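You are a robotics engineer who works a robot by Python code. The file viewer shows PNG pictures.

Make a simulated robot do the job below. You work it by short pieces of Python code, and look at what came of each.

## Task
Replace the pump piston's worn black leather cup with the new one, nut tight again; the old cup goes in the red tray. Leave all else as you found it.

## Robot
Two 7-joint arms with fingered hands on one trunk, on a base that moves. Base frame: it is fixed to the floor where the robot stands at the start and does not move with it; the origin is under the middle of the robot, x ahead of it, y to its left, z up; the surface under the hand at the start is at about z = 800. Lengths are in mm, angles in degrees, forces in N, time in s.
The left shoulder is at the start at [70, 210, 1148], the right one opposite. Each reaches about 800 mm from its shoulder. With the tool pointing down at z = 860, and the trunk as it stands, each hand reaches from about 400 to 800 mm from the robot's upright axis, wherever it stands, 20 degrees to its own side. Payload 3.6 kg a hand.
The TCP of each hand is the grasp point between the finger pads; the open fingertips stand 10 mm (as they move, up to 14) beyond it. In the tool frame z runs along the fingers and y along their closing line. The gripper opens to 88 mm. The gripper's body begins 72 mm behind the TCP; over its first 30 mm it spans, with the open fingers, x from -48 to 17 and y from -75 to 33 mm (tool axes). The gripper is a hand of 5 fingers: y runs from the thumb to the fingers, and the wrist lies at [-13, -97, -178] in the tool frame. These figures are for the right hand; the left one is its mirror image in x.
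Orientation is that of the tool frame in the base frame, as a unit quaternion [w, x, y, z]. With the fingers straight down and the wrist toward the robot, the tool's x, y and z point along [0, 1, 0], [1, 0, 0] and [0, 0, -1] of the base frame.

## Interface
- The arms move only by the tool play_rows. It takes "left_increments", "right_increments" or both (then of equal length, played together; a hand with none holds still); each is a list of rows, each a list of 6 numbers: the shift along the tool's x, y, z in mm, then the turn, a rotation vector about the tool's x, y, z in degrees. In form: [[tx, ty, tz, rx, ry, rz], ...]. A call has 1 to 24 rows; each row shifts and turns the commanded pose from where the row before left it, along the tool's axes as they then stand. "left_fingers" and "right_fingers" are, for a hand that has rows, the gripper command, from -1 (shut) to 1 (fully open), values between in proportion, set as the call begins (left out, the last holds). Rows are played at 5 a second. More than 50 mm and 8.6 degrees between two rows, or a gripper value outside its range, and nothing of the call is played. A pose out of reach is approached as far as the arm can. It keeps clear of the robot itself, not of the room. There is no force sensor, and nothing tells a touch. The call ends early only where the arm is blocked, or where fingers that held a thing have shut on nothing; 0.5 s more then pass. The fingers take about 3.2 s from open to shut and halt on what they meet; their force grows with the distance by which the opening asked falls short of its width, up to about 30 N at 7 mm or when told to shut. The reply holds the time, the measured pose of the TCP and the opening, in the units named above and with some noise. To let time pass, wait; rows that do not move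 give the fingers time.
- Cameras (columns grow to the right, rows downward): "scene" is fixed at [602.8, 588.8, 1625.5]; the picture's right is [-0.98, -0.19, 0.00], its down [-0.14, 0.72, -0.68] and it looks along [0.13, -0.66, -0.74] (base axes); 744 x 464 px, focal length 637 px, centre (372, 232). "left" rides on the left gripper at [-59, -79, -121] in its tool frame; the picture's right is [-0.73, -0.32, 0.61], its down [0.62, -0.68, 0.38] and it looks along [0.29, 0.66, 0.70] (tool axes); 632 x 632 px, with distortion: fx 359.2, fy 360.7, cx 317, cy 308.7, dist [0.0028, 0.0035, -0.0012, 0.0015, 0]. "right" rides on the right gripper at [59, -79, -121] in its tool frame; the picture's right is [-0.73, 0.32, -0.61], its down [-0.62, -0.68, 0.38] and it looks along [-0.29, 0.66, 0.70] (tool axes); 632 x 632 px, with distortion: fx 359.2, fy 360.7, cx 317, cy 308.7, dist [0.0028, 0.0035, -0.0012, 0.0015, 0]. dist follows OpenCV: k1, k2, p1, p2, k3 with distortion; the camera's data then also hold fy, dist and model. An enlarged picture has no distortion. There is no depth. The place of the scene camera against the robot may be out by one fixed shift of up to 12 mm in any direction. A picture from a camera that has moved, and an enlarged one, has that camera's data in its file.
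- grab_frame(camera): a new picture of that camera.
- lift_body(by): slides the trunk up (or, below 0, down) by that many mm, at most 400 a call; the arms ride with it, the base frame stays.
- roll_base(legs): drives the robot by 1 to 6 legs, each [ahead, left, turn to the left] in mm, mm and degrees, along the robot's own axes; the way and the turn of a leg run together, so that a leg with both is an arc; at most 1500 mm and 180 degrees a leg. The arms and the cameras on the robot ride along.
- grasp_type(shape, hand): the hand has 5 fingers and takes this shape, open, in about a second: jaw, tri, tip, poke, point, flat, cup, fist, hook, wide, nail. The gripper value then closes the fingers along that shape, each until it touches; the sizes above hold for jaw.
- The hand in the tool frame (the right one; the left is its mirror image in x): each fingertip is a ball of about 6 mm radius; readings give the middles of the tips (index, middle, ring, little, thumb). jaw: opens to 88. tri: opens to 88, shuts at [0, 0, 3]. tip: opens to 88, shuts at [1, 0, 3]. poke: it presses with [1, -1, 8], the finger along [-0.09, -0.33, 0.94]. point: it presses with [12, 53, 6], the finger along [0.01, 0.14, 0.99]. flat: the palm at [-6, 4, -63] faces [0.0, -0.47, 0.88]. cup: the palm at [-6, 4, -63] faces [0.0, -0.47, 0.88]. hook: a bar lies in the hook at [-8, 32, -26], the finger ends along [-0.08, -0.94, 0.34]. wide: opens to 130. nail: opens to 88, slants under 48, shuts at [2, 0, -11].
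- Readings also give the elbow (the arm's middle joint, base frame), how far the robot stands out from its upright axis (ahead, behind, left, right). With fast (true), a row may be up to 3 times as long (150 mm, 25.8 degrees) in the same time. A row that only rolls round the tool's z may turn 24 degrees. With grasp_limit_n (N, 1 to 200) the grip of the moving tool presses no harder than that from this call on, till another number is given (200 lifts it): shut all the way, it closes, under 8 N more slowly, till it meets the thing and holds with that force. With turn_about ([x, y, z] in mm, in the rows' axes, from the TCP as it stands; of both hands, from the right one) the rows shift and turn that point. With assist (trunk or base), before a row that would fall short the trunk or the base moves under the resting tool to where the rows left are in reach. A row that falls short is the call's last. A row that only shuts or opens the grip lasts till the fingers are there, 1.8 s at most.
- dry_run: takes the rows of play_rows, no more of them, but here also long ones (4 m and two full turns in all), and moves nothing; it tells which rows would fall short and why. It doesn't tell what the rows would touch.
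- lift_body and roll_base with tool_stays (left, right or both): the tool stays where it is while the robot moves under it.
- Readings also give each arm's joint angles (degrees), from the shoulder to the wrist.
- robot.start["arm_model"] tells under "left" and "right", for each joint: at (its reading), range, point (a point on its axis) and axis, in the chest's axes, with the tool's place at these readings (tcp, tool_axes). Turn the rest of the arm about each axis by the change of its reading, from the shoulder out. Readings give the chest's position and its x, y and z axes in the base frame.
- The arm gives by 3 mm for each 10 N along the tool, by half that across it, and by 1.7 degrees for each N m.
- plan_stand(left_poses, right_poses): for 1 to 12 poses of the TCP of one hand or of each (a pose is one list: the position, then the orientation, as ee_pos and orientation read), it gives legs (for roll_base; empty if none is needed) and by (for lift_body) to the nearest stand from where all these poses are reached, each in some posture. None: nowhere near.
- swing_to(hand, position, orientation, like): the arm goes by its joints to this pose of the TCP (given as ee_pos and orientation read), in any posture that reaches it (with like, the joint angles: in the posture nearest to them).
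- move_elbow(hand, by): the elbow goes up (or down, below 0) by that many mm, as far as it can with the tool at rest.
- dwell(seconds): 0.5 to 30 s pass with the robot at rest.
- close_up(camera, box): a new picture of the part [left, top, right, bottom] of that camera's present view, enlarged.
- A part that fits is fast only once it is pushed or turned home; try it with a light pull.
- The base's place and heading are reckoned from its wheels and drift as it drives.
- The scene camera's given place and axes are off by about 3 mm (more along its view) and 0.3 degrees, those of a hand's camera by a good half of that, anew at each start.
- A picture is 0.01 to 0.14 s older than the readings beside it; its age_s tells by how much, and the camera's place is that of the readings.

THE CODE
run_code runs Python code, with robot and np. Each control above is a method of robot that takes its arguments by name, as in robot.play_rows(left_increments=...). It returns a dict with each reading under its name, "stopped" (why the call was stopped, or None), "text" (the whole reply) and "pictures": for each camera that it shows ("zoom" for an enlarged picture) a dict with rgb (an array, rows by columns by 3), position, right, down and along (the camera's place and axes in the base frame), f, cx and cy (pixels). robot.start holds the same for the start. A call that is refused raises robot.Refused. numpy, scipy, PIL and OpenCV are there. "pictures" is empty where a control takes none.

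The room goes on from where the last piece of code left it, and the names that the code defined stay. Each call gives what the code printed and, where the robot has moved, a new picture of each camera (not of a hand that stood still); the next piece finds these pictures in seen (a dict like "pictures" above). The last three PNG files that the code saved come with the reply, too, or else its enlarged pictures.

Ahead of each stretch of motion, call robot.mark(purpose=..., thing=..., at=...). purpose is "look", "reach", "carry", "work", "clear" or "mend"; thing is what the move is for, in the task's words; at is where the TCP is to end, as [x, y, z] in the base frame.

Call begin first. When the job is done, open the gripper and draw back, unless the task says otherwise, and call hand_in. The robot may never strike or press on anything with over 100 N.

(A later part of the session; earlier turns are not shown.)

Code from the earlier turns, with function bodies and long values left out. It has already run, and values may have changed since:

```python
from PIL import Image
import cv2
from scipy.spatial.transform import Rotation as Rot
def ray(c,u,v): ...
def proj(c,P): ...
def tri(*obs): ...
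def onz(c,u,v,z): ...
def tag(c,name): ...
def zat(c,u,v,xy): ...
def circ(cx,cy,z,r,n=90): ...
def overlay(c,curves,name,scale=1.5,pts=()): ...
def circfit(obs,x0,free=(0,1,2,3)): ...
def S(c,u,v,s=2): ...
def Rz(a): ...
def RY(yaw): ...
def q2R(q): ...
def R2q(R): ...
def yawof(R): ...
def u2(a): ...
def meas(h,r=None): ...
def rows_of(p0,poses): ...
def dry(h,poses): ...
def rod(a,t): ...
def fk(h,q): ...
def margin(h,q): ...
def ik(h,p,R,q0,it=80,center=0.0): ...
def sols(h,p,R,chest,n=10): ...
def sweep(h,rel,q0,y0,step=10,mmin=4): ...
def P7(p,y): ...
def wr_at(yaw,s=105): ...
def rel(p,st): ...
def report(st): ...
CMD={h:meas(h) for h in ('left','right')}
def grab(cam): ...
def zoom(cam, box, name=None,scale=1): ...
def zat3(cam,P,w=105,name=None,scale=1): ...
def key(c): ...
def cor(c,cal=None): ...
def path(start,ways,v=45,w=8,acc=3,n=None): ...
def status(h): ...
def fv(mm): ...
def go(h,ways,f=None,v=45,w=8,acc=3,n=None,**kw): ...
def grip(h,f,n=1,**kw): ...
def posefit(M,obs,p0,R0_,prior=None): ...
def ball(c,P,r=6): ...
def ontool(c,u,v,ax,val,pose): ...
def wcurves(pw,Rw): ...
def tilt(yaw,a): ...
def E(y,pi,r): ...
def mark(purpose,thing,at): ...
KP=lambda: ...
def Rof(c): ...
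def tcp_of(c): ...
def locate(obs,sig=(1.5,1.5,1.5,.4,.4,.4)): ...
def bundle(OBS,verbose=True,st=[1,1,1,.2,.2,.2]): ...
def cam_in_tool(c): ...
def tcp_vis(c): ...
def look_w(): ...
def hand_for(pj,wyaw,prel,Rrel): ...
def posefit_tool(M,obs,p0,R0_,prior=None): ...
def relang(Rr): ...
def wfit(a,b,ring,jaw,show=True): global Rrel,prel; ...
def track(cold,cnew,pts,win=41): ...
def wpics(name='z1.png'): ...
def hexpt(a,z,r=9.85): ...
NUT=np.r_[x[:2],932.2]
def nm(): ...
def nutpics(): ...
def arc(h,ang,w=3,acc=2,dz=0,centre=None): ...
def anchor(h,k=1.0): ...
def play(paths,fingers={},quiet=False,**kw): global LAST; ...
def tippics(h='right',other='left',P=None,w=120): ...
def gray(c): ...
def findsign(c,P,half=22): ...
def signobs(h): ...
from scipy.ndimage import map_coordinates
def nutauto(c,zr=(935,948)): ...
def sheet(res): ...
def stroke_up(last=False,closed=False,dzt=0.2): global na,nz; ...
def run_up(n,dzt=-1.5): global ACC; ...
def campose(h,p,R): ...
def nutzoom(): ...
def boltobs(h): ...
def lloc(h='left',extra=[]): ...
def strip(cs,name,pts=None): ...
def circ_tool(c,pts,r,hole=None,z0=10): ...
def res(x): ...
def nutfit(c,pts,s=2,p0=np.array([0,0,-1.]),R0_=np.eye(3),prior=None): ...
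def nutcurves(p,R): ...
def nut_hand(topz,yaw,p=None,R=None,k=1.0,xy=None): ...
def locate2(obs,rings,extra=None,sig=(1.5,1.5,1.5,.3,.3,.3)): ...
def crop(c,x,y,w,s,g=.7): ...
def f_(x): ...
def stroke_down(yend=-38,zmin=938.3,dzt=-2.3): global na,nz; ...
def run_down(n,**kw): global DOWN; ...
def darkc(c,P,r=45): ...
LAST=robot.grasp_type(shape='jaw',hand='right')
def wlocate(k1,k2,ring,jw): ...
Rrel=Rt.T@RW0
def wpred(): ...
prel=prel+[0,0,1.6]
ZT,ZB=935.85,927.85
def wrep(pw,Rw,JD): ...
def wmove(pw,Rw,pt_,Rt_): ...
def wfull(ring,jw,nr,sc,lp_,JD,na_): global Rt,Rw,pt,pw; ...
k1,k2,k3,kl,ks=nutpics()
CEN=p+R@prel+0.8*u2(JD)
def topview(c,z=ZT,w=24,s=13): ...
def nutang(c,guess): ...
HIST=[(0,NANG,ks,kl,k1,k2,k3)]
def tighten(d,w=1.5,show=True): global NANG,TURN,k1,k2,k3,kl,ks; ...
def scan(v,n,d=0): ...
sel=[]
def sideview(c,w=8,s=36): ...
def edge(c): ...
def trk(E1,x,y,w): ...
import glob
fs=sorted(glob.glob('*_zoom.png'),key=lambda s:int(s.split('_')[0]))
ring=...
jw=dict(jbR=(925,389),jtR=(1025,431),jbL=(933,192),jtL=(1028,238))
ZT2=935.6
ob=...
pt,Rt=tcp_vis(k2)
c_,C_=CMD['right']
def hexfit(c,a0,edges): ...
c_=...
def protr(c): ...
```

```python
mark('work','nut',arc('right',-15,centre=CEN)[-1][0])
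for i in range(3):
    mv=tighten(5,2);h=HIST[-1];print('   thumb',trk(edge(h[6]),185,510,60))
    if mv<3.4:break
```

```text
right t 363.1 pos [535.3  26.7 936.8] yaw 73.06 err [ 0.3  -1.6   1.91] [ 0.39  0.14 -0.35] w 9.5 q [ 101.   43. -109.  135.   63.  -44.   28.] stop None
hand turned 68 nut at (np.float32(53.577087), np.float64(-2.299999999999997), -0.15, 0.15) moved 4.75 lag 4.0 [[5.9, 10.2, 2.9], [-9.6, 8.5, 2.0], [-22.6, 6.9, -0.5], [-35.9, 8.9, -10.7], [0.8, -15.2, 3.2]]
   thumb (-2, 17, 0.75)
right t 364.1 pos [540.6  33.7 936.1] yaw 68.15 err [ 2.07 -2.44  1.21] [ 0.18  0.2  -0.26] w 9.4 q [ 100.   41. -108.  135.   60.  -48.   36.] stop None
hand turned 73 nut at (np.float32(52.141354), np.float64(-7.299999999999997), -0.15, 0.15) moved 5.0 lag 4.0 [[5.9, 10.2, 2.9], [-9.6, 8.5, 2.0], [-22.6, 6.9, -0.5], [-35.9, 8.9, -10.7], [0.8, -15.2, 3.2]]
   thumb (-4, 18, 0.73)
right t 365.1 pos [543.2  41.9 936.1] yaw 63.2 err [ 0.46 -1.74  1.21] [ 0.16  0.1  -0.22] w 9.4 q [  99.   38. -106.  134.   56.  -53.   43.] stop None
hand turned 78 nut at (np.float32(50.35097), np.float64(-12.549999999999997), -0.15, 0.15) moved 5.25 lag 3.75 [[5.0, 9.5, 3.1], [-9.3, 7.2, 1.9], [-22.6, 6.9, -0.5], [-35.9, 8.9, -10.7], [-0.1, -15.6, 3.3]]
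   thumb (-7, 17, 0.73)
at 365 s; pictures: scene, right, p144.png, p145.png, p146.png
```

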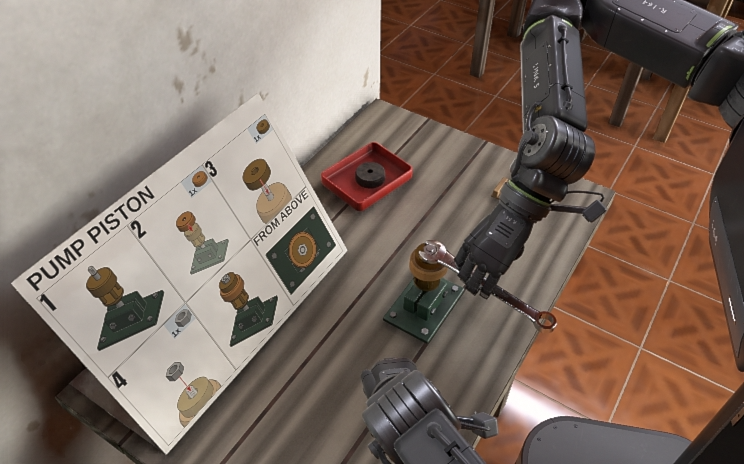

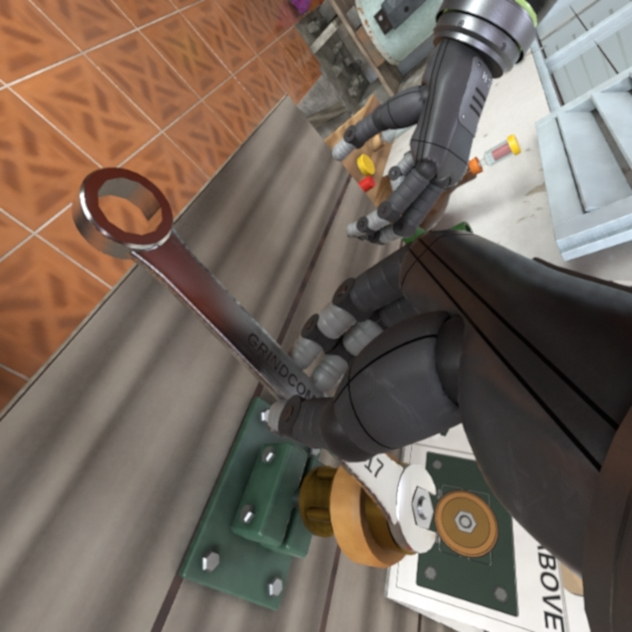

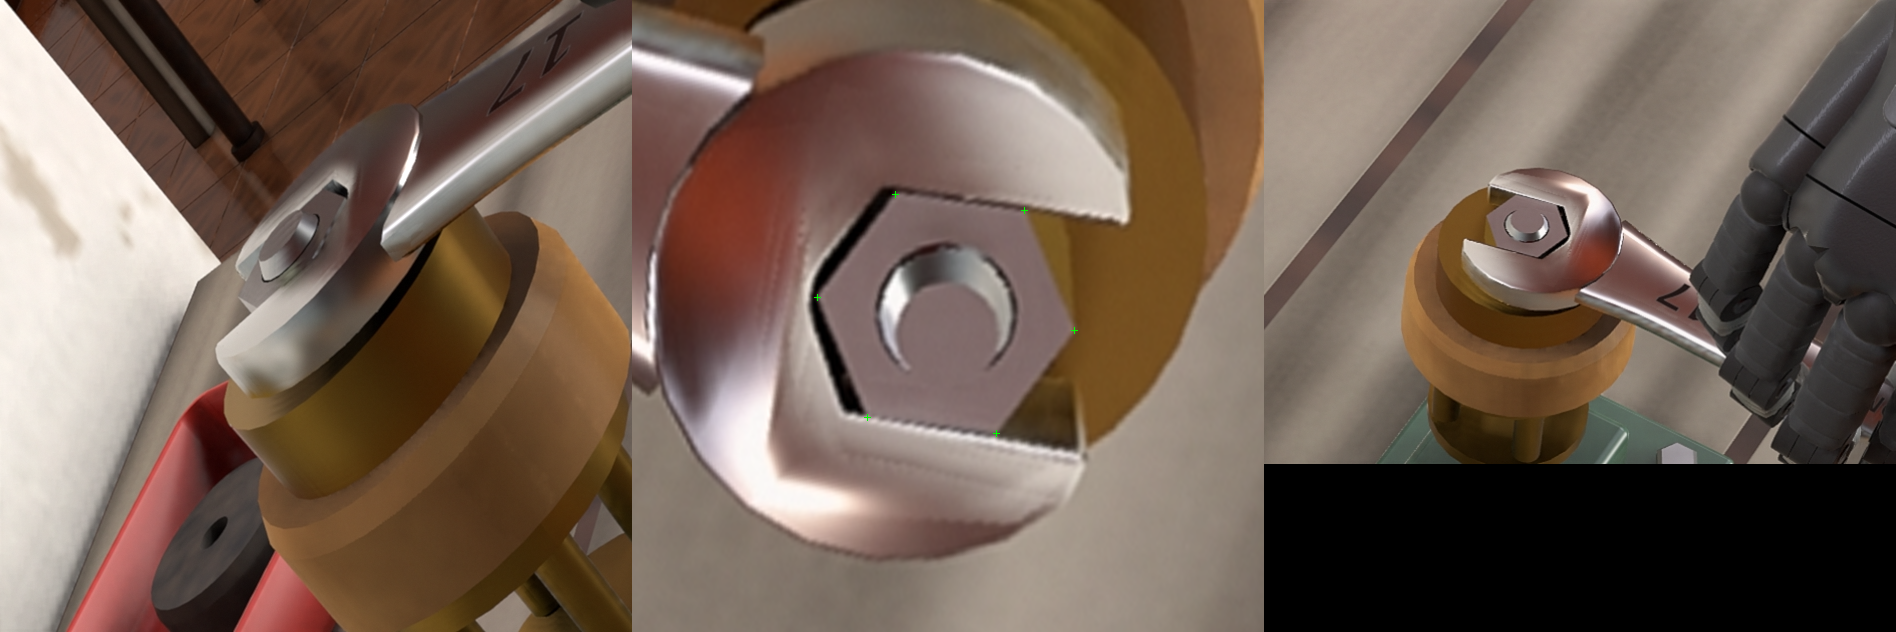

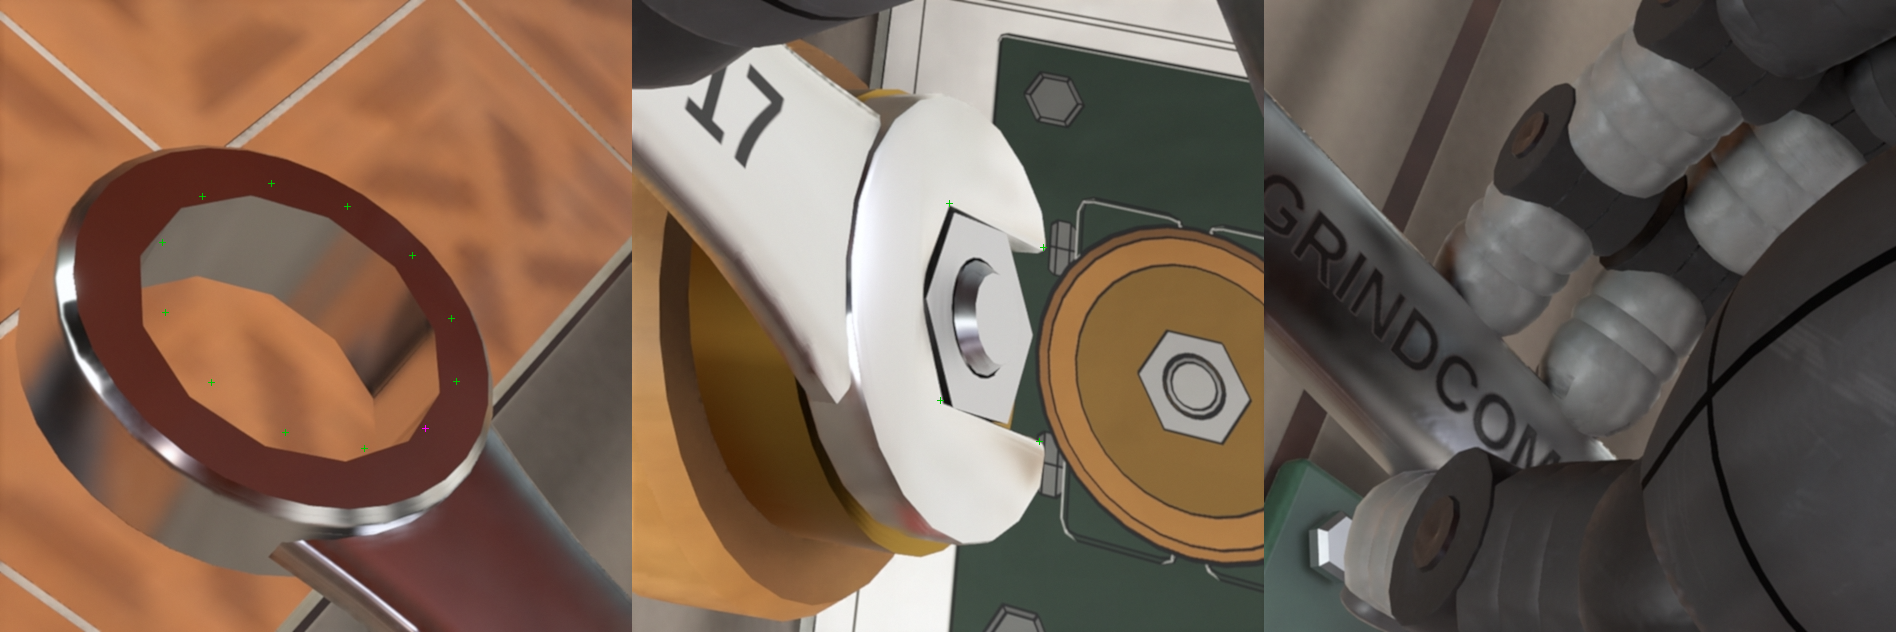

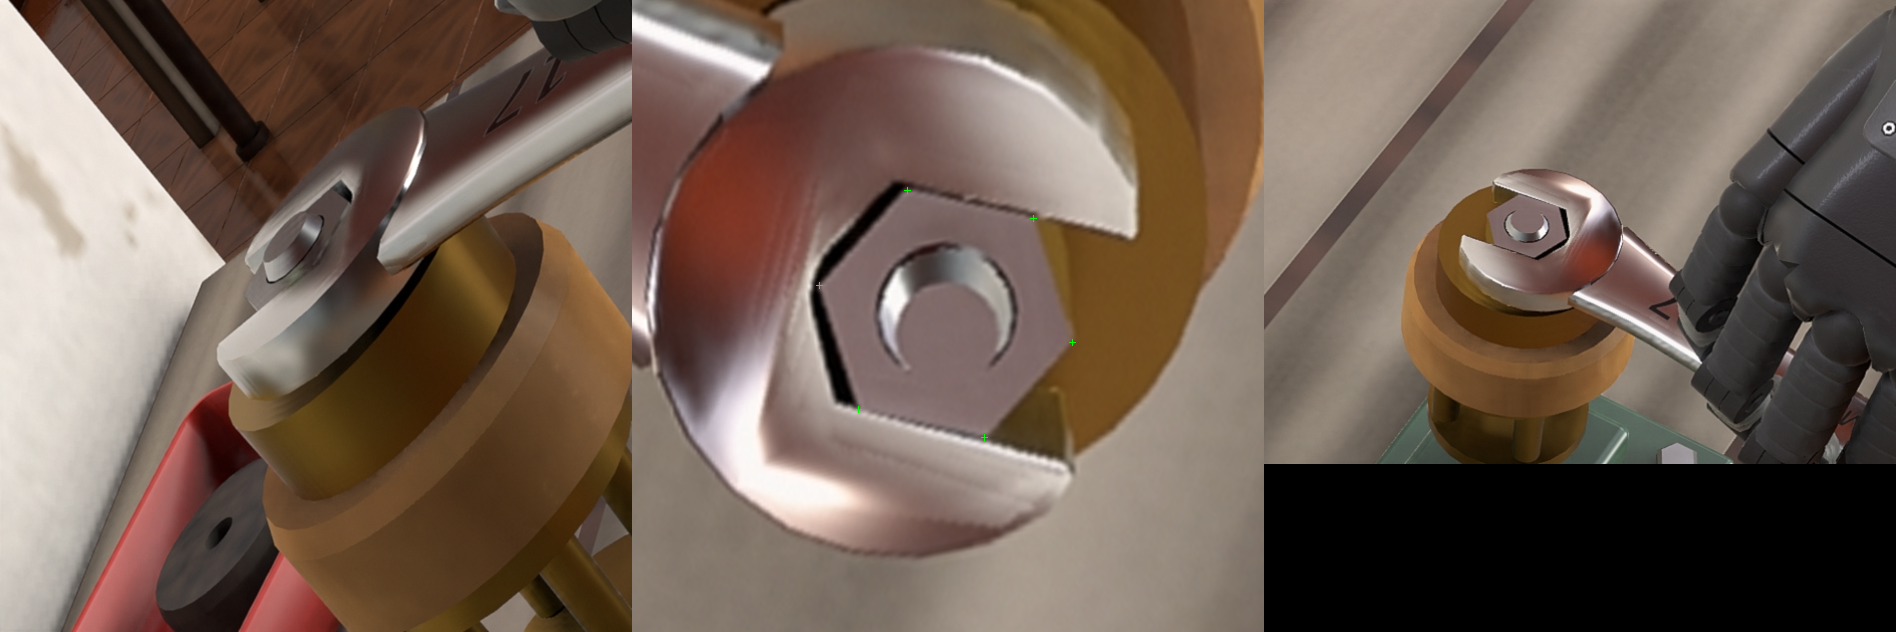

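```python
for h in HIST[-3:]:
    x=hexfit(h[2],h[1],(-1,0,2,3));print(round(h[1],1),'dz %.3f minus thread %.3f'%(x[1],x[1]-(h[1]-61.7)/240))
mark('work','nut',arc('right',3.5,centre=CEN)[-1][0])
mv=tighten(-3.5,1.2);h=HIST[-1];print('   thumb',trk(edge(h[6]),185,510,60));wpred()
```

```text
-2.3 dz -0.224 minus thread 0.043
-7.3 dz -0.249 minus thread 0.039
-12.5 dz -0.261 minus thread 0.048
right t 366.2 pos [541.8  40.2 936.2] yaw 66.62 err [2.07 1.77 1.31] [ 0.01 -0.03 -0.3 ] w 11.1 q [  99.   40. -107.  134.   58.  -50.   38.] stop None
hand turned 74.5 nut at (np.float32(50.796307), np.float64(-12.299999999999997), -0.15, 0.15) moved -0.25 lag 0.5 [[5.4, 12.3, 3.1], [-8.2, 9.4, 2.5], [-22.6, 6.9, -0.5], [-35.9, 8.9, -10.7], [0.9, -13.8, 2.7]]
   thumb (-1, 2, 0.75)
{0: [425.0, 428.0], 1: [456.0, 381.0], 2: [451.0, 318.0], 3: [412.0, 255.0], 4: [347.0, 206.0], 5: [271.0, 183.0], 6: [202.0, 196.0], 7: [162.0, 242.0], 8: [165.0, 312.0], 9: [211.0, 382.0], 10: [285.0, 432.0], 11: [364.0, 448.0]}
{'jbR': [940.0, 400.0], 'jtR': [1039.0, 441.0], 'jbL': [949.0, 203.0], 'jtL': [1043.0, 247.0]}
at 366 s; pictures: scene, right, p147.png, p148.png
```

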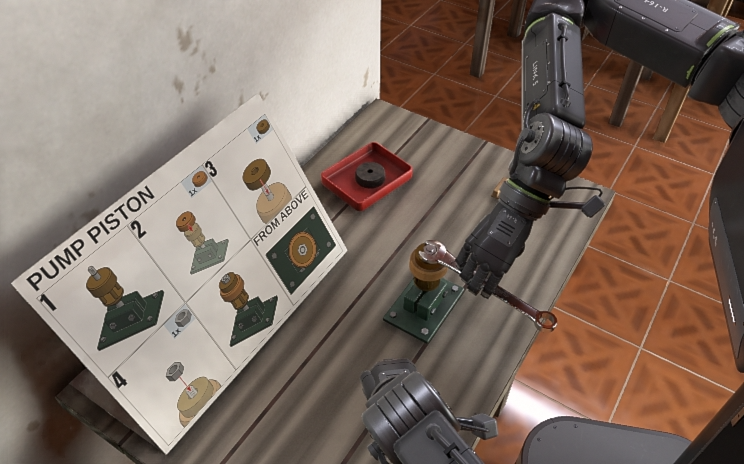

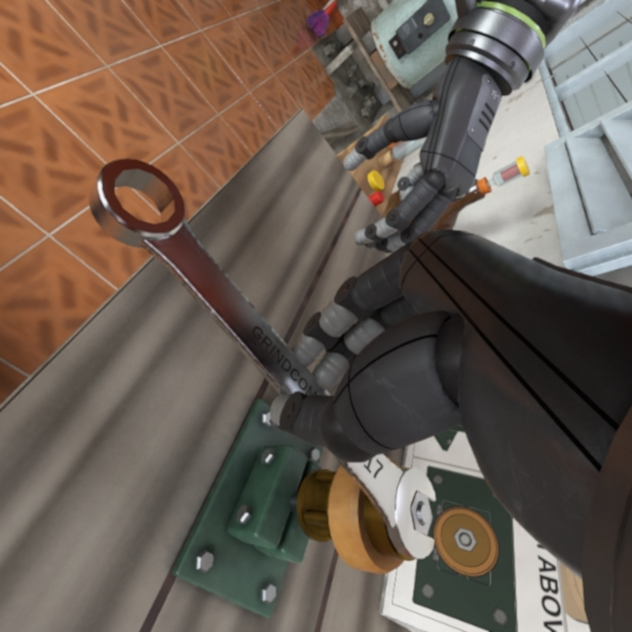

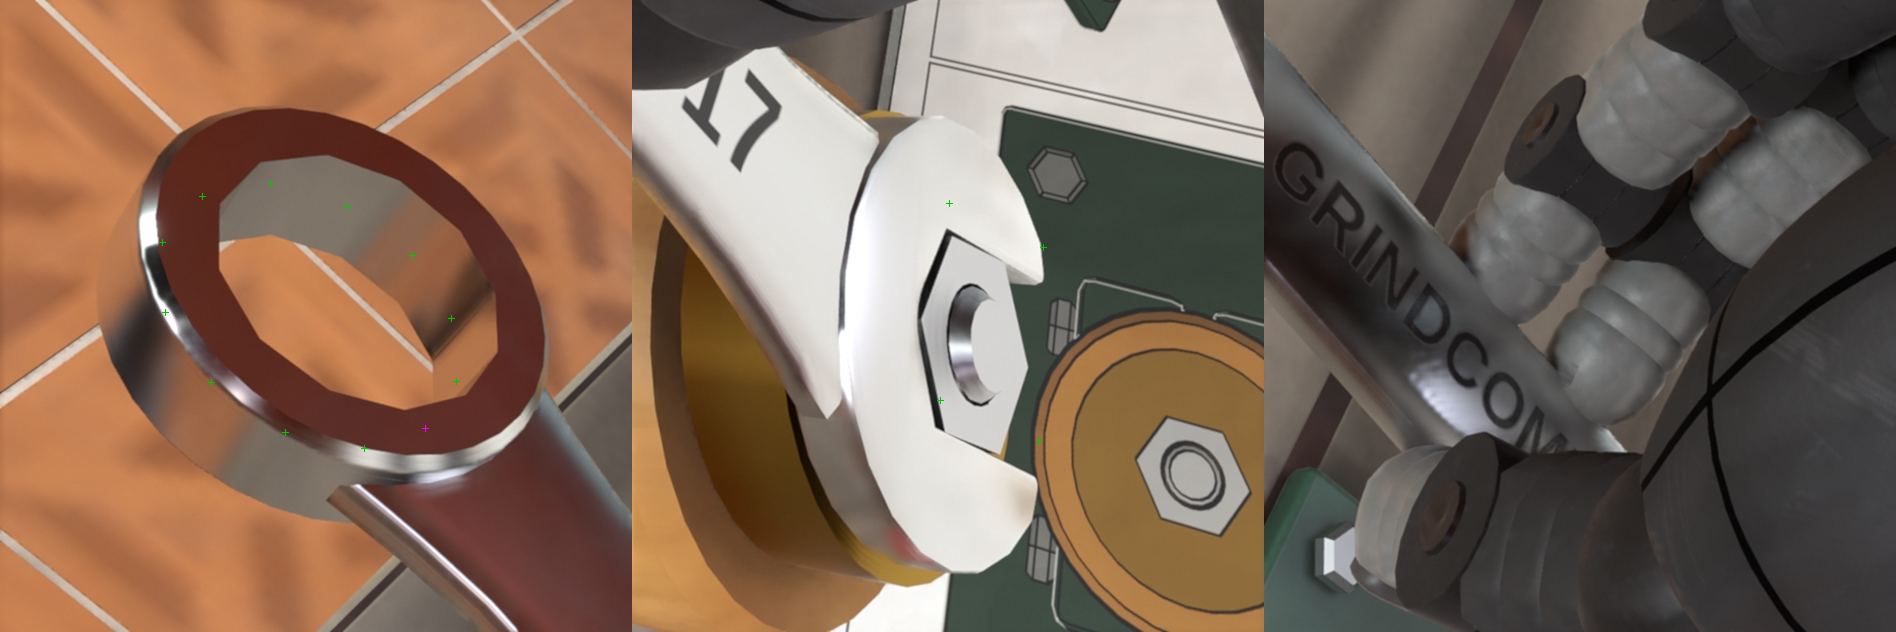

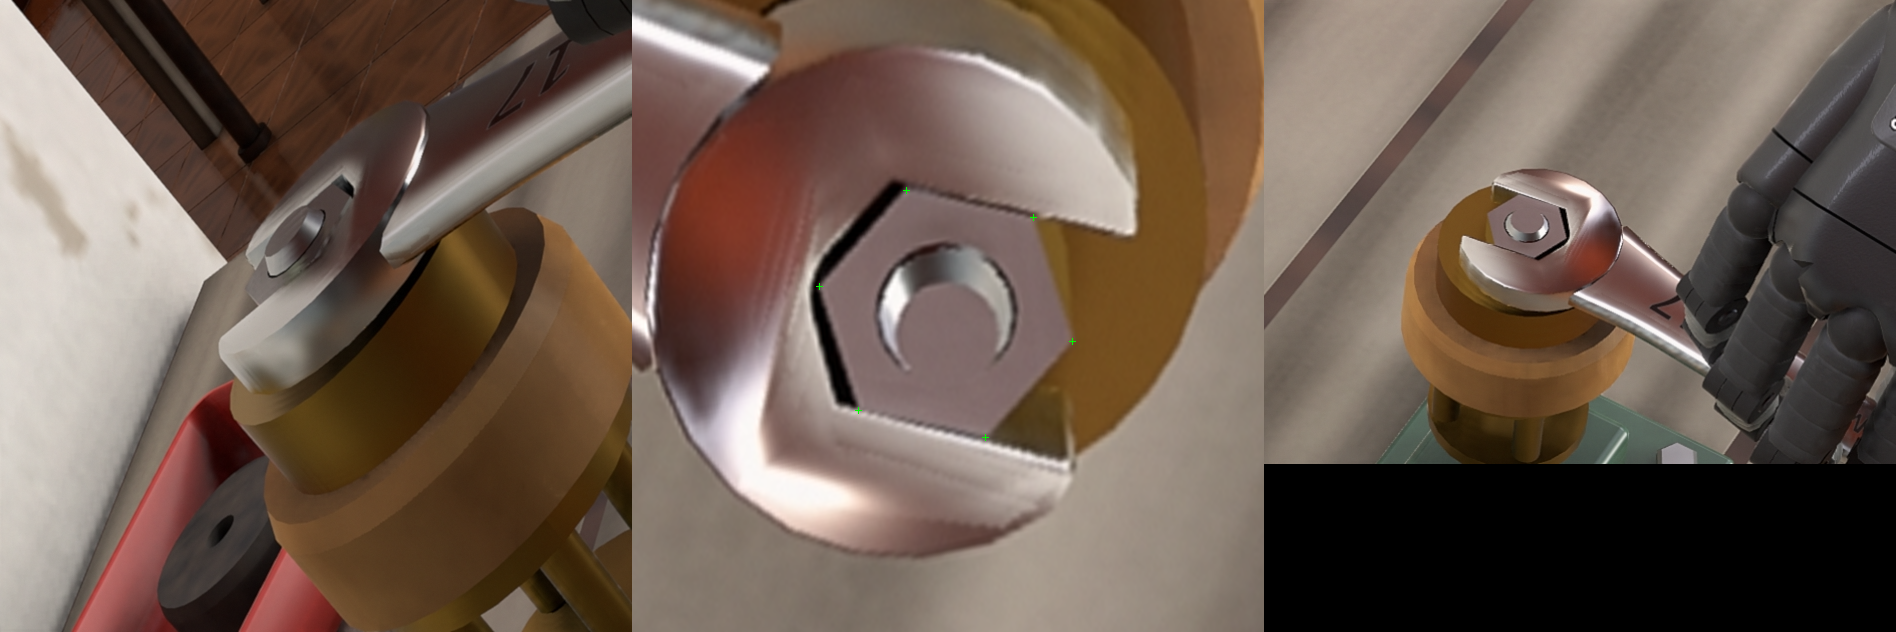

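```python
ring={0:(466,398),1:(498,353),2:(496,291),3:(461,229),4:(400,180),5:(328,154),6:(260,162),7:(219,204),8:(219,270),9:(260,339),10:(330,391),11:(405,411)}
jw=dict(jbR=(935,428),jtR=(1036,478),jbL=(946,229),jtL=(1043,281))
wfit(k1,k2,ring,jw)
JD=-13.0;p,R=CMD['right'];mark('clear','nut',p-24*u2(JD))
go('right',[(p-24*u2(JD),R)],v=3,acc=3)
k1,k2,k3,kl,ks=nutpics();wpred();print(LAST['right_fingertips'],nutang(ks,-12.3),nutauto(ks,(934.5,937)))
```

```text
in hand [-94.02 -11.6   17.18] [-5.97  8.54 -0.65] s98 [ 2.37 -1.53  2.63] res 2.6738087518203884
right t 369.2 pos [519.3  43.8 936.8] yaw 66.62 err [ 2.96 -0.03  1.91] [ 0.01 -0.03 -0.3 ] w 0.2 q [  99.   38. -107.  138.   55.  -53.   44.] stop stopped in row 11 (right hand): the held thing left the tool; the commanded pose is now the measured one
Traceback (most recent call last):
  File "code144", line 5, in <module>
    go('right',[(p-24*u2(JD),R)],v=3,acc=3)
    ~~^^^^^^^^^^^^^^^^^^^^^^^^^^^^^^^^^^^^^
  File "code18", line 82, in go
    return play({h:path(CMD[h],ways,v,w,acc,n)},{} if f is None else {h:f},**kw)
  File "code55", line 23, in play
    status(h);CMD[h]=(p,R);raise RuntimeError(LAST['text'])
                           ^^^^^^^^^^^^^^^^^^^^^^^^^^^^^^^^
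RuntimeError: t: 369.2
left_ee_pos: [628.4, 226.9, 895.4]
left_orientation: [0.0, 0.987, 0.158, -0.001]
left_width: 62.1
left_shape: tri
left_fingertips: [[-7.6, 36.3, 4.1], [7.6, 35.5, 3.7], [20.8, -5.9, -46.4], [30.9, -7.1, -52.1], [0.2, -37.1, 2.5]]
left_joint angles: [91.8, 60.3, -105.7, 109.9, 105.3, -43.0, -32.3]
left_elbow: [403.7, 516.9, 1143.8]
right_ee_pos: [519.3, 43.8, 936.8]
right_orientation: [0.07, 0.202, 0.977, -0.017]
right_width: 0.2
right_shape: jaw
right_fingertips: [[5.7, 5.8, 4.5], [-9.4, 3.3, 4.4], [-22.8, 3.7, 0.5], [-36.1, 4.0, -10.8], [0.0, -3.7, 1.3]]
right_joint angles: [99.3, 38.5, -106.7, 138.4, 54.9, -52.8, 43.7]
right_elbow: [480.9, -325.3, 1184.2]
right joints allow a turn about the tool's z of: [120.0, -200.0]
trunk travel left (down, up): [-684.0, 256.0]
robot x, y, heading: [156.4, 55.8, 0.0]
stands out: [527.0, 267.0, 534.0, 447.0]
chest position: [161.1, 56.3, 1148.7]
chest axes: [[1.0, 0.0023, -0.0027], [-0.0023, 1.0, -0.0006], [0.0027, 0.0006, 1.0]]
stopped in row 11 (right hand): the held thing left the tool; the commanded pose is now the measured one
at 370 s; pictures: scene, right
```

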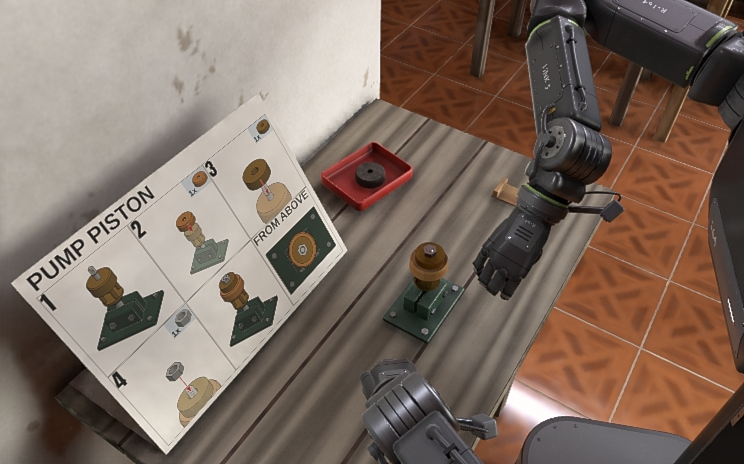

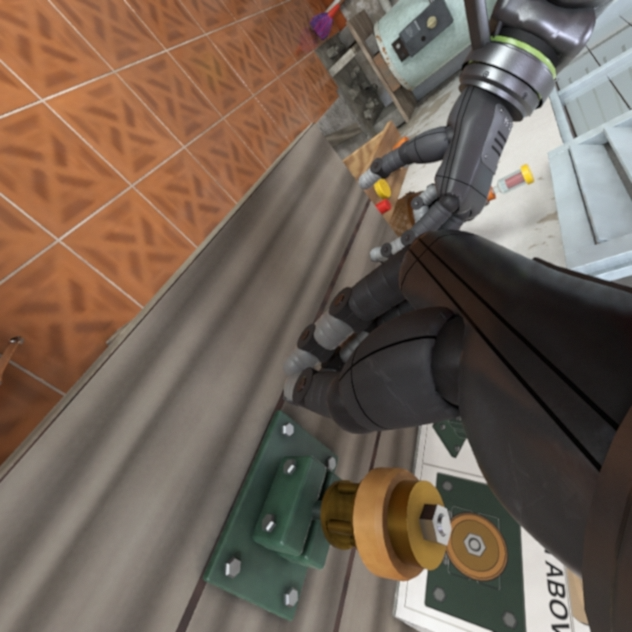

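```python
print(CMD['right'][0],yawof(CMD['right'][1]))
f1=zoom('right',[0,260,170,430]);f2=grab('left');strip([f1,f2,grab('right')],nm())
f3=zoom('scene',[434,200,744,464]);overlay(f3,[],nm(),2)
ks=zat3('scene',NUT,105);print(nutang(ks,-12.3),nutauto(ks,(934.5,937)))
g=cor(grab('right'));print(onz(g,15,341,5),onz(g,113,337,5))
```

```text
[519.3  43.8 936.8] 66.6163700249942
(np.float32(43.451466), np.float64(-11.55), -0.15, 0) (935.7, 49.0, 59.4)
[461.26 267.77   5.  ] [651.93 339.57   5.  ]
at 370 s; pictures: p149.png, p150.png
```

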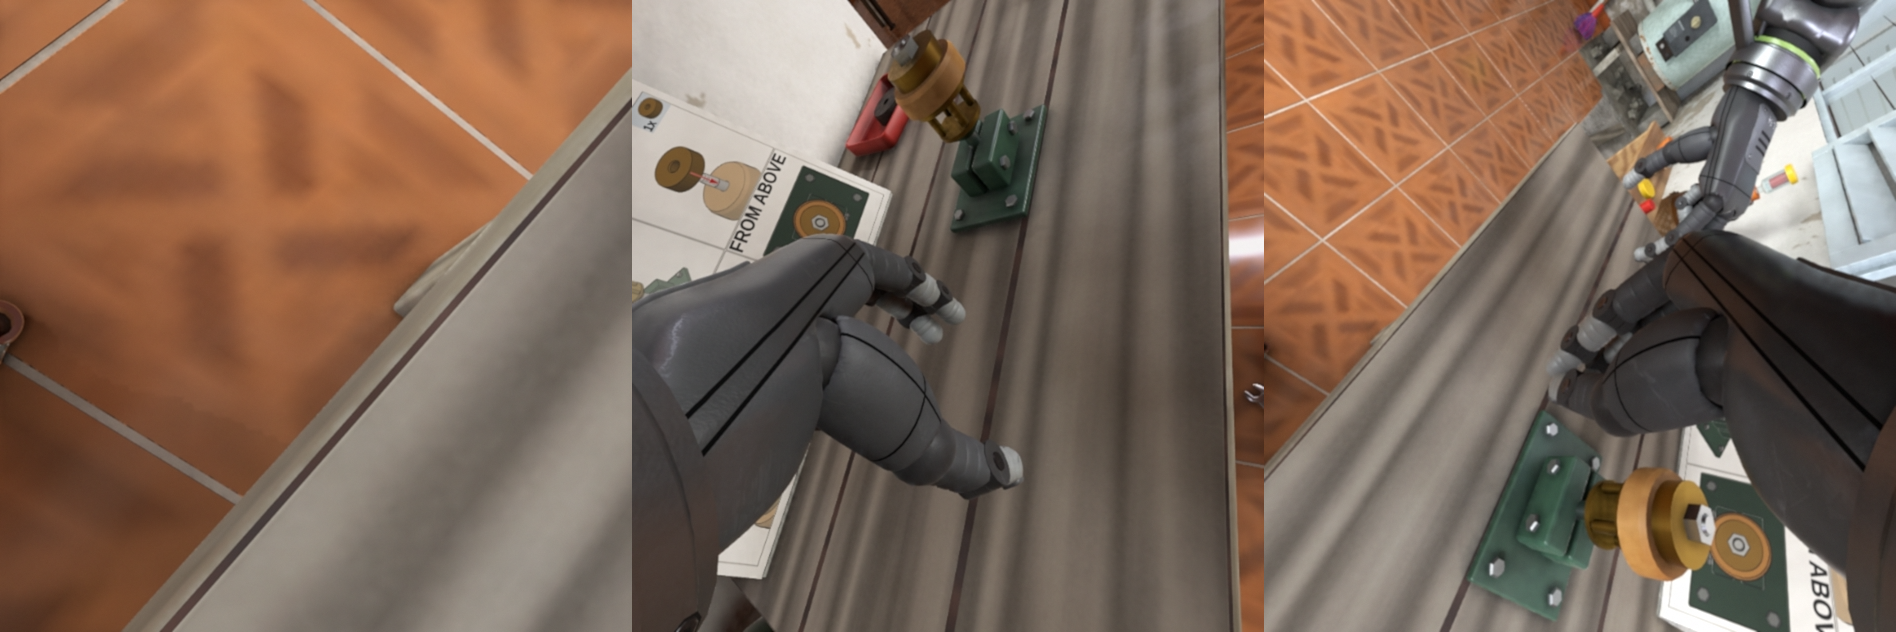

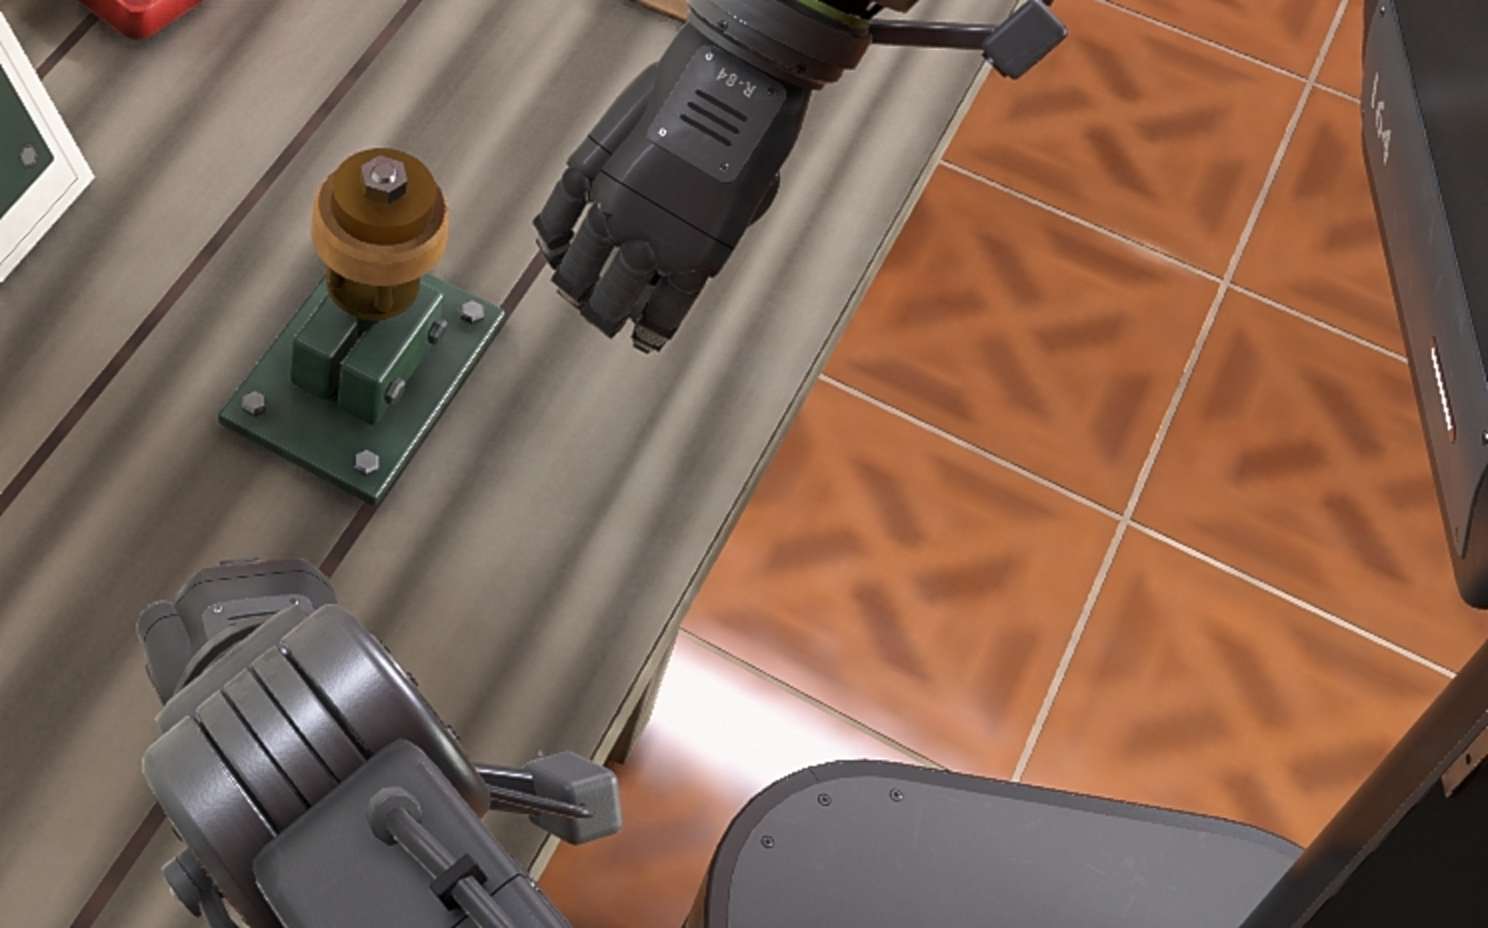

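```python
fl=zoom('left',[527,340,632,445]);fr=zoom('right',[0,295,105,400]);strip([fl,fr],nm())
gl=cor(grab('left'));gr=cor(grab('right'));gs=cor(grab('scene'))
print('jaw',onz(gl,620,395,5),'ring',onz(gr,0,347,10))
print('edge',[np.round(onz(gl,u,v,801)) for u,v in ((591,10),(596,300),(602,620))],[np.round(onz(gr,u,v,801)) for u,v in ((5,470),(200,247),(316,124))],[np.round(onz(gs,u,v,801)) for u,v in ((615,190),(510,380),(468,460))])
c3=cor(f3);print('base',[np.round(onz(*S(c3,u,v),250)) for u,v in ((690,920),(720,830),(780,775),(860,760),(1230,825),(1300,850))])
print('leg?',onz(*S(c3,620,765),0),onz(cor(f1),398,312,0))
print({k:(v if k not in('pictures','text','arm_model') else '...') for k,v in robot.start.items()})
print(robot.start['arm_model'])
```

```text
jaw [476.7   66.61   5.  ] ring [441.26 246.05  10.  ]
edge [array([437., -23., 801.]), array([522., 187., 801.]), array([575., 316., 801.])] [array([449.,   3., 801.]), array([517., 175., 801.]), array([631., 441., 801.])] [array([ 314., -337.,  801.]), array([486.,  97., 801.]), array([534., 226., 801.])]
base [array([388., -33., 250.]), array([372., -96., 250.]), array([ 335., -142.,  250.]), array([ 283., -162.,  250.]), array([  50., -163.,  250.]), array([   8., -154.,  250.])]
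leg? [ 408.78 -258.89    0.  ] [645.15 318.65   0.  ]
{'stopped': None, 'text': '...', 't': 0.0, 'left_ee_pos': [468.9, 206.0, 1132.4], 'left_orientation': [-0.001, 0.707, 0.707, -0.001], 'left_width': 87.7, 'left_shape': 'jaw', 'left_fingertips': [[-5.3, 49.3, 2.5], [8.5, 50.0, 2.8], [22.9, 49.5, -0.2], [36.2, 47.7, -16.0], [0.3, -50.0, 0.4]], 'left_joint angles': [-18.3, 133.3, 37.1, 121.9, 98.0, -56.5, 61.9], 'left_elbow': [161.7, 420.5, 1352.7], 'right_ee_pos': [473.2, -226.2, 1129.5], 'right_orientation': [0.0, 0.707, 0.708, 0.0], 'right_width': 87.7, 'right_shape': 'jaw', 'right_fingertips': [[5.8, 49.3, 2.1], [-9.3, 50.2, 3.1], [-23.6, 50.8, -0.1], [-35.5, 47.7, -15.8], [-0.2, -50.5, 1.1]], 'right_joint angles': [-13.0, 136.1, 27.6, 121.1, 101.4, -49.9, 57.4], 'right_elbow': [145.8, -414.6, 1365.5], 'trunk travel left (down, up)': [-683.0, 257.0], 'robot x, y, heading': [-2.2, -1.4, 0.4], 'stands out': [537.0, 267.0, 498.0, 491.0], 'chest position': [2.9, -0.4, 1147.6], 'chest axes': [[1.0, 0.0, -0.002], [0.0, 1.0, 0.0], [0.002, 0.0, 1.0]], 'pictures': '...', 'arm_model': '...'}
{'left': {'at': [-18.34, 133.33, 37.11, 121.9, 97.98, -56.53, 61.9], 'range': [[-66.0, 170.0], [-23.0, 147.0], [-147.0, 147.0], [2.0, 144.0], [-164.0, 164.0], [-81.0, 81.0], [-172.0, 172.0]], 'point': [[67.7, 142.4, 0.3], [67.7, 210.3, 0.3], [87.5, 277.2, 60.3], [159.6, 421.4, 205.1], [238.9, 364.4, 204.9], [366.8, 218.7, 164.9], [400.1, 218.7, 121.1]], 'axis': [[0.0, -1.0, 0.0], [0.9498, 0.0, -0.3127], [-0.2146, -0.7274, -0.6517], [0.3917, 0.5472, -0.7397], [-0.6462, 0.7359, 0.2022], [-0.703, -0.471, -0.5329], [-0.6041, 0.0001, 0.7969]], 'slides': [False, False, False, False, False, False, False], 'tcp': [464.2, 206.1, -12.6], 'tool_axes': [[0.0001, 1.0, -0.0001], [1.0, -0.0001, 0.0029],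 [0.0029, -0.0001, -1.0]]}, 'right': {'at': [-13.03, 136.05, 27.61, 121.1, 101.38, -49.9, 57.36], 'range': [[-66.0, 170.0], [-23.0, 147.0], [-147.0, 147.0], [2.0, 144.0], [-164.0, 164.0], [-81.0, 81.0], [-172.0, 172.0]], 'point': [[67.7, -142.4, 0.3], [67.7, -210.3, 0.3], [82.5, -274.2, 64.9], [144.3, -413.5, 218.9], [229.3, -365.7, 213.6], [371.5, -238.2, 161.4], [404.7, -238.1, 117.6]], 'axis': [[0.0, -1.0, 0.0], [-0.9747, 0.0, 0.2235], [0.1609, -0.694, 0.7018], [-0.3142, 0.638, 0.703], [0.718, 0.6442, -0.2637], [0.6709, -0.5395, 0.5087], [0.6044, 0.0003, -0.7967]], 'slides': [False, False, False, False, False, False, False], 'tcp': [468.9, -225.5, -16.1], 'tool_axes': [[0.0, 1.0, 0.0003], [1.0, 0.0, 0.0032], [0.0032, 0.0003, -1.0]]}}
at 370 s; pictures: p151.png
```

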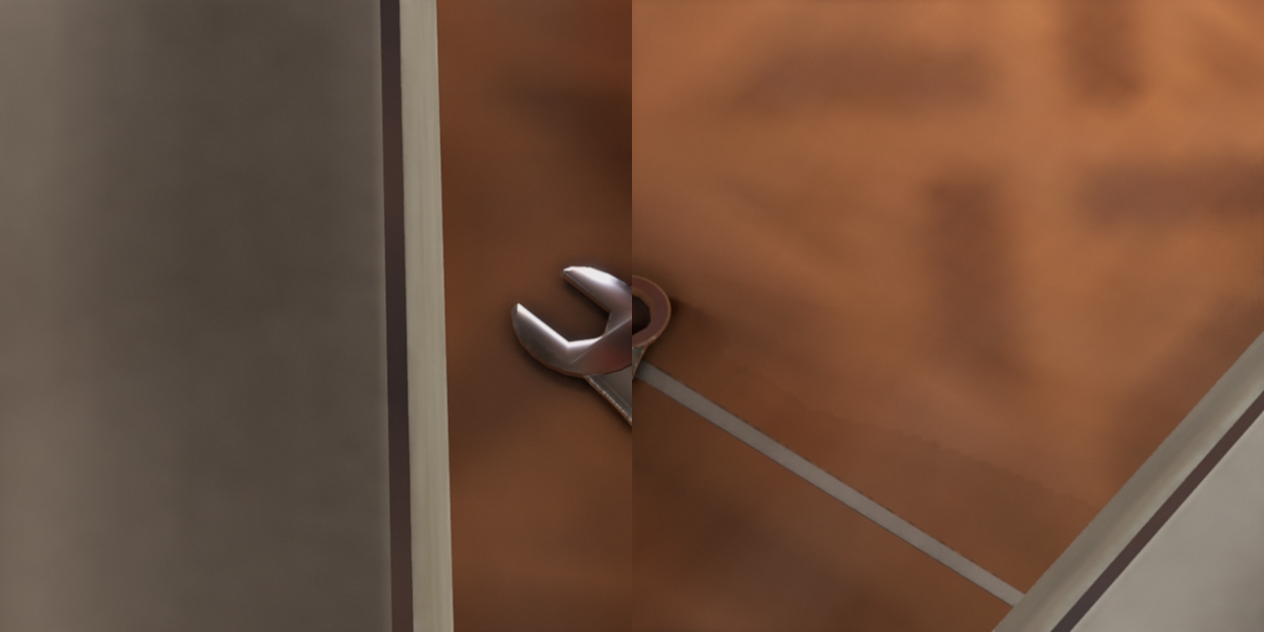

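```python
cl=cor(fl);J={k:onz(cl,*q,7) for k,q in dict(t1=(519,305),b1=(568,344),t2=(564,271),b2=(609,315)).items()}
rg=onz(cor(fr),-1,308,11.8);jd=(J['t1']+J['t2']-J['b1']-J['b2']);jc=(J['b1']+J['b2'])/2+4.9*jd/np.linalg.norm(jd)
print('jaw centre',jc,'ring',rg,'len',np.linalg.norm(jc-rg),'wrench yaw',np.degrees(np.arctan2(*(jc-rg)[1::-1])),'jaw dir',np.degrees(np.arctan2(jd[1],jd[0])))
def fullcam(c): return {**cor(c),'f':359.2,'fy':360.7,'cx':317,'cy':308.7,'dist':None}
print('shelf',[np.round(onz(fullcam(HIST[1][4]),u,v,0)) for u,v in ((345,85),(420,160),(515,238),(560,250))])
print('bucket, wall',[np.round(onz(fullcam(HIST[5][4]),u,v,0)) for u,v in ((425,160),(380,75),(405,130),(432,215))])
print('base top edge',[np.round(onz(fullcam(HIST[5][4]),u,v,250)) for u,v in ((20,127),(60,170),(105,240),(118,275))])
print('chair legs',[np.round(onz(gs,u,v,0)) for u,v in ((617,124),(662,141),(485,25))])
qq=Rot.from_matrix(RY(11)).as_quat()[[3,0,1,2]].tolist()
r=robot.plan_stand(right_poses=[[459,155,2]+qq,[459,155,120]+qq]);print(r['text'])
```

```text
jaw centre [470.3   64.42   7.  ] ring [440.26 247.52  11.8 ] len 185.61252208860796 wrench yaw -80.68290787970729 jaw dir -69.5026900443231
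shelf [array([-1333.,  1823.,     0.]), array([-1050.,  2774.,     0.]), array([-661., 5386.,    0.]), array([-906., 9391.,    0.])]
bucket, wall [array([ 228., 3328.,    0.]), array([-562., 3220.,    0.]), array([ -65., 3189.,    0.]), array([ 669., 2879.,    0.])]
base top edge [array([-25., 244., 250.]), array([ 74., 267., 250.]), array([240., 270., 250.]), array([321., 253., 250.])]
chair legs [array([    7., -1639.,     0.]), array([ -161., -1563.,     0.]), array([  592., -2311.,    -0.])]
legs: [[-75.0, 225.0, 0.0]]
by: -600.0
at 370 s; pictures: scene
```

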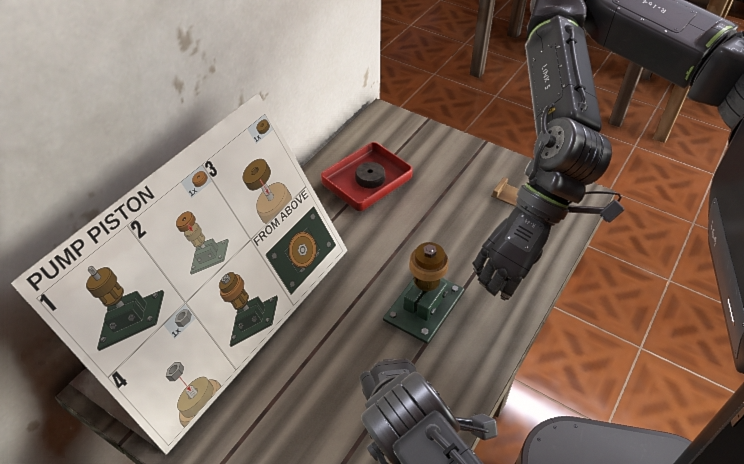

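```python
FW=np.array([470.3,64.4,3.4]);FY=-80.7;FG=FW+Rz(FY)@[-92.5,0,0]
mark('mend','wrench',np.r_[FG[:2],3])
LAST=robot.roll_base(legs=[[-206,224,0]])
def show():
    print({k:LAST[k] for k in ('t','stopped','right_ee_pos','right_elbow','right_joint angles','right_width','left_ee_pos','left_elbow','robot x, y, heading','trunk travel left (down, up)')},'yaw',yawof(meas('right')[1]))
show()
if not LAST['stopped']:
    for h in ('left','right'):CMD[h]=meas(h)
    go('right',[(np.array([365,165,850.]),RY(FY+90))],v=25,w=8,acc=2)
    LAST=robot.grasp_type(shape='nail',hand='right');show();print(LAST['right_fingertips'])
```

```text
{'t': 372.7, 'stopped': None, 'right_ee_pos': [314.3, 268.9, 938.8], 'right_elbow': [280.2, -100.6, 1184.4], 'right_joint angles': [99.3, 38.5, -106.7, 138.4, 54.9, -52.8, 43.7], 'right_width': 0.2, 'left_ee_pos': [423.4, 449.5, 895.8], 'left_elbow': [197.4, 743.6, 1144.4], 'robot x, y, heading': [-46.1, 281.3, 0.2], 'trunk travel left (down, up)': [-684.0, 256.0]} yaw 66.95224394947464
right t 375.0 pos [364.3 163.5 849.5] yaw 9.33 err [-0.7 -1.5 -0.5] [ 0.09 -0.07  0.03] w 0.2 q [  80.   50. -107.  136.   29.  -74.   90.] stop None
{'t': 375.9, 'stopped': None, 'right_ee_pos': [364.1, 163.8, 849.2], 'right_elbow': [238.5, -145.1, 1096.6], 'right_joint angles': [79.5, 49.7, -106.9, 135.5, 29.0, -74.6, 89.6], 'right_width': 81.1, 'left_ee_pos': [423.1, 449.4, 896.0], 'left_elbow': [197.4, 743.6, 1144.4], 'robot x, y, heading': [-46.1, 281.3, 0.2], 'trunk travel left (down, up)': [-684.0, 256.0]} yaw 9.332011387440428
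[[0.5, 47.3, 3.1], [-8.3, -5.2, -36.8], [-21.2, -5.7, -44.8], [-30.4, -8.3, -47.9], [-0.5, -46.4, 2.0]]
at 376 s; pictures: scene, right, left
```

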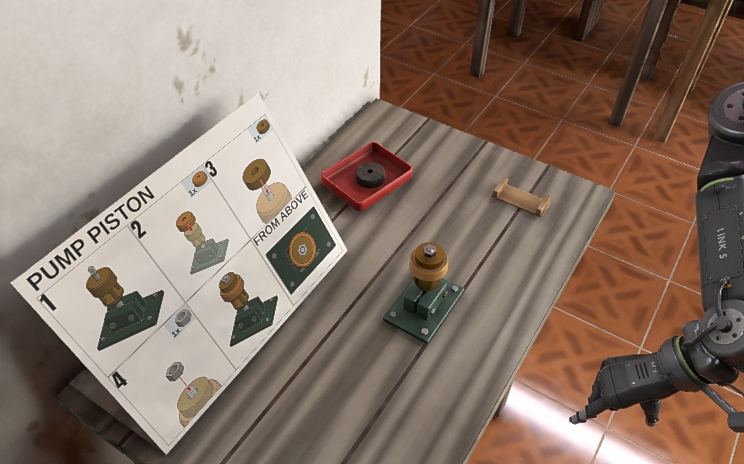

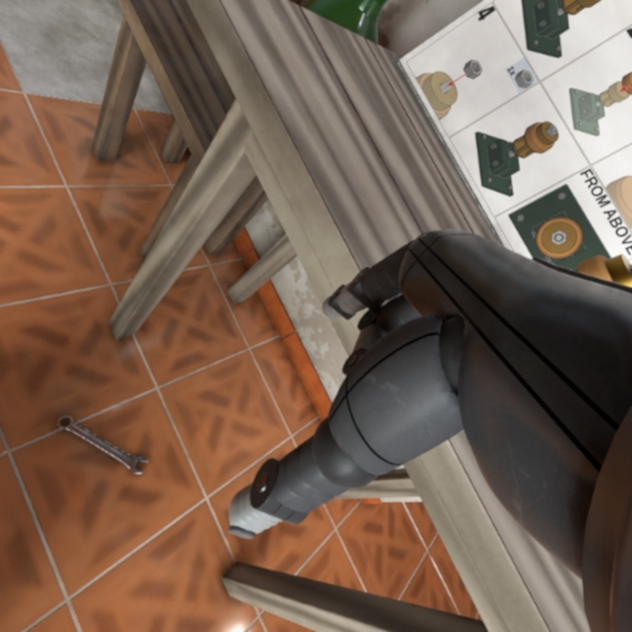

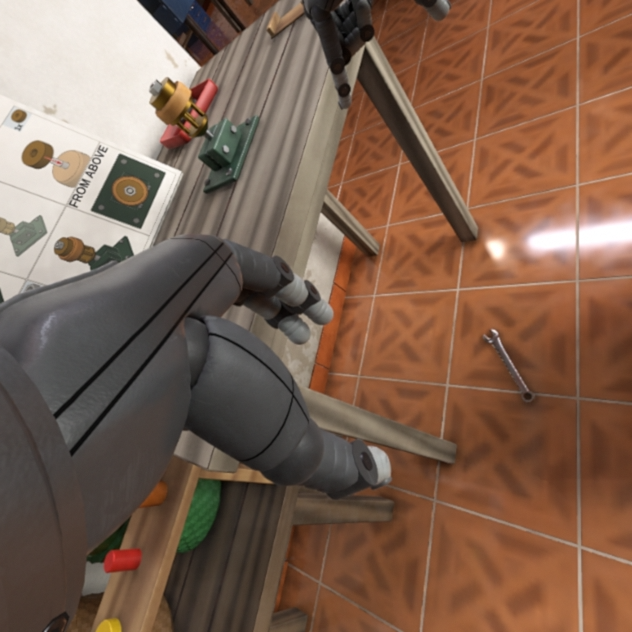

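```python
t_=dry('right',path(CMD['right'],[(np.r_[FG[:2],700],RY(FY+90)),(np.r_[FG[:2],615],RY(FY+90))],v=30));print(t_)
gr=cor(grab('right'));print('edge',[np.round(onz(gr,u,v,801)) for u,v in ((225,10),(330,215),(520,560))],'wrench',onz(gr,137,464,5),onz(gr,66,423,10))
if t_.startswith('every'):
    for by in (-330,-290):
        LAST=robot.lift_body(by=by);show()
        if LAST['stopped']:break
    for h in ('left','right'):CMD[h]=meas(h)
```

```text
every row is in reach
right fingertips at the last pose, as now bent (base frame): [[501.0, 163.0, 610.0], [454.0, 147.0, 653.0], [453.0, 134.0, 660.0], [452.0, 125.0, 663.0], [405.0, 147.0, 612.0]]
edge [array([607., 391., 801.]), array([529., 204., 801.]), array([426., -77., 801.])] wrench [468.68  75.59   5.  ] [439.58 249.19  10.  ]
{'t': 381.3, 'stopped': None, 'right_ee_pos': [362.9, 165.0, 521.0], 'right_elbow': [238.7, -144.6, 772.4], 'right_joint angles': [79.8, 49.5, -107.5, 135.3, 28.8, -74.3, 90.0], 'right_width': 84.2, 'left_ee_pos': [421.4, 449.9, 566.7], 'left_elbow': [197.2, 743.4, 817.2], 'robot x, y, heading': [-46.1, 281.3, 0.2], 'trunk travel left (down, up)': [-354.0, 586.0]} yaw 9.332124546923314
{'t': 385.8, 'stopped': None, 'right_ee_pos': [363.0, 163.6, 229.2], 'right_elbow': [238.5, -148.3, 484.3], 'right_joint angles': [79.9, 49.5, -107.6, 135.2, 28.7, -74.2, 90.0], 'right_width': 84.2, 'left_ee_pos': [422.9, 449.2, 277.6], 'left_elbow': [198.1, 742.1, 528.0], 'robot x, y, heading': [-46.1, 281.3, 0.2], 'trunk travel left (down, up)': [-64.0, 876.0]} yaw 9.332124546923314
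at 386 s; pictures: scene, right, left
```

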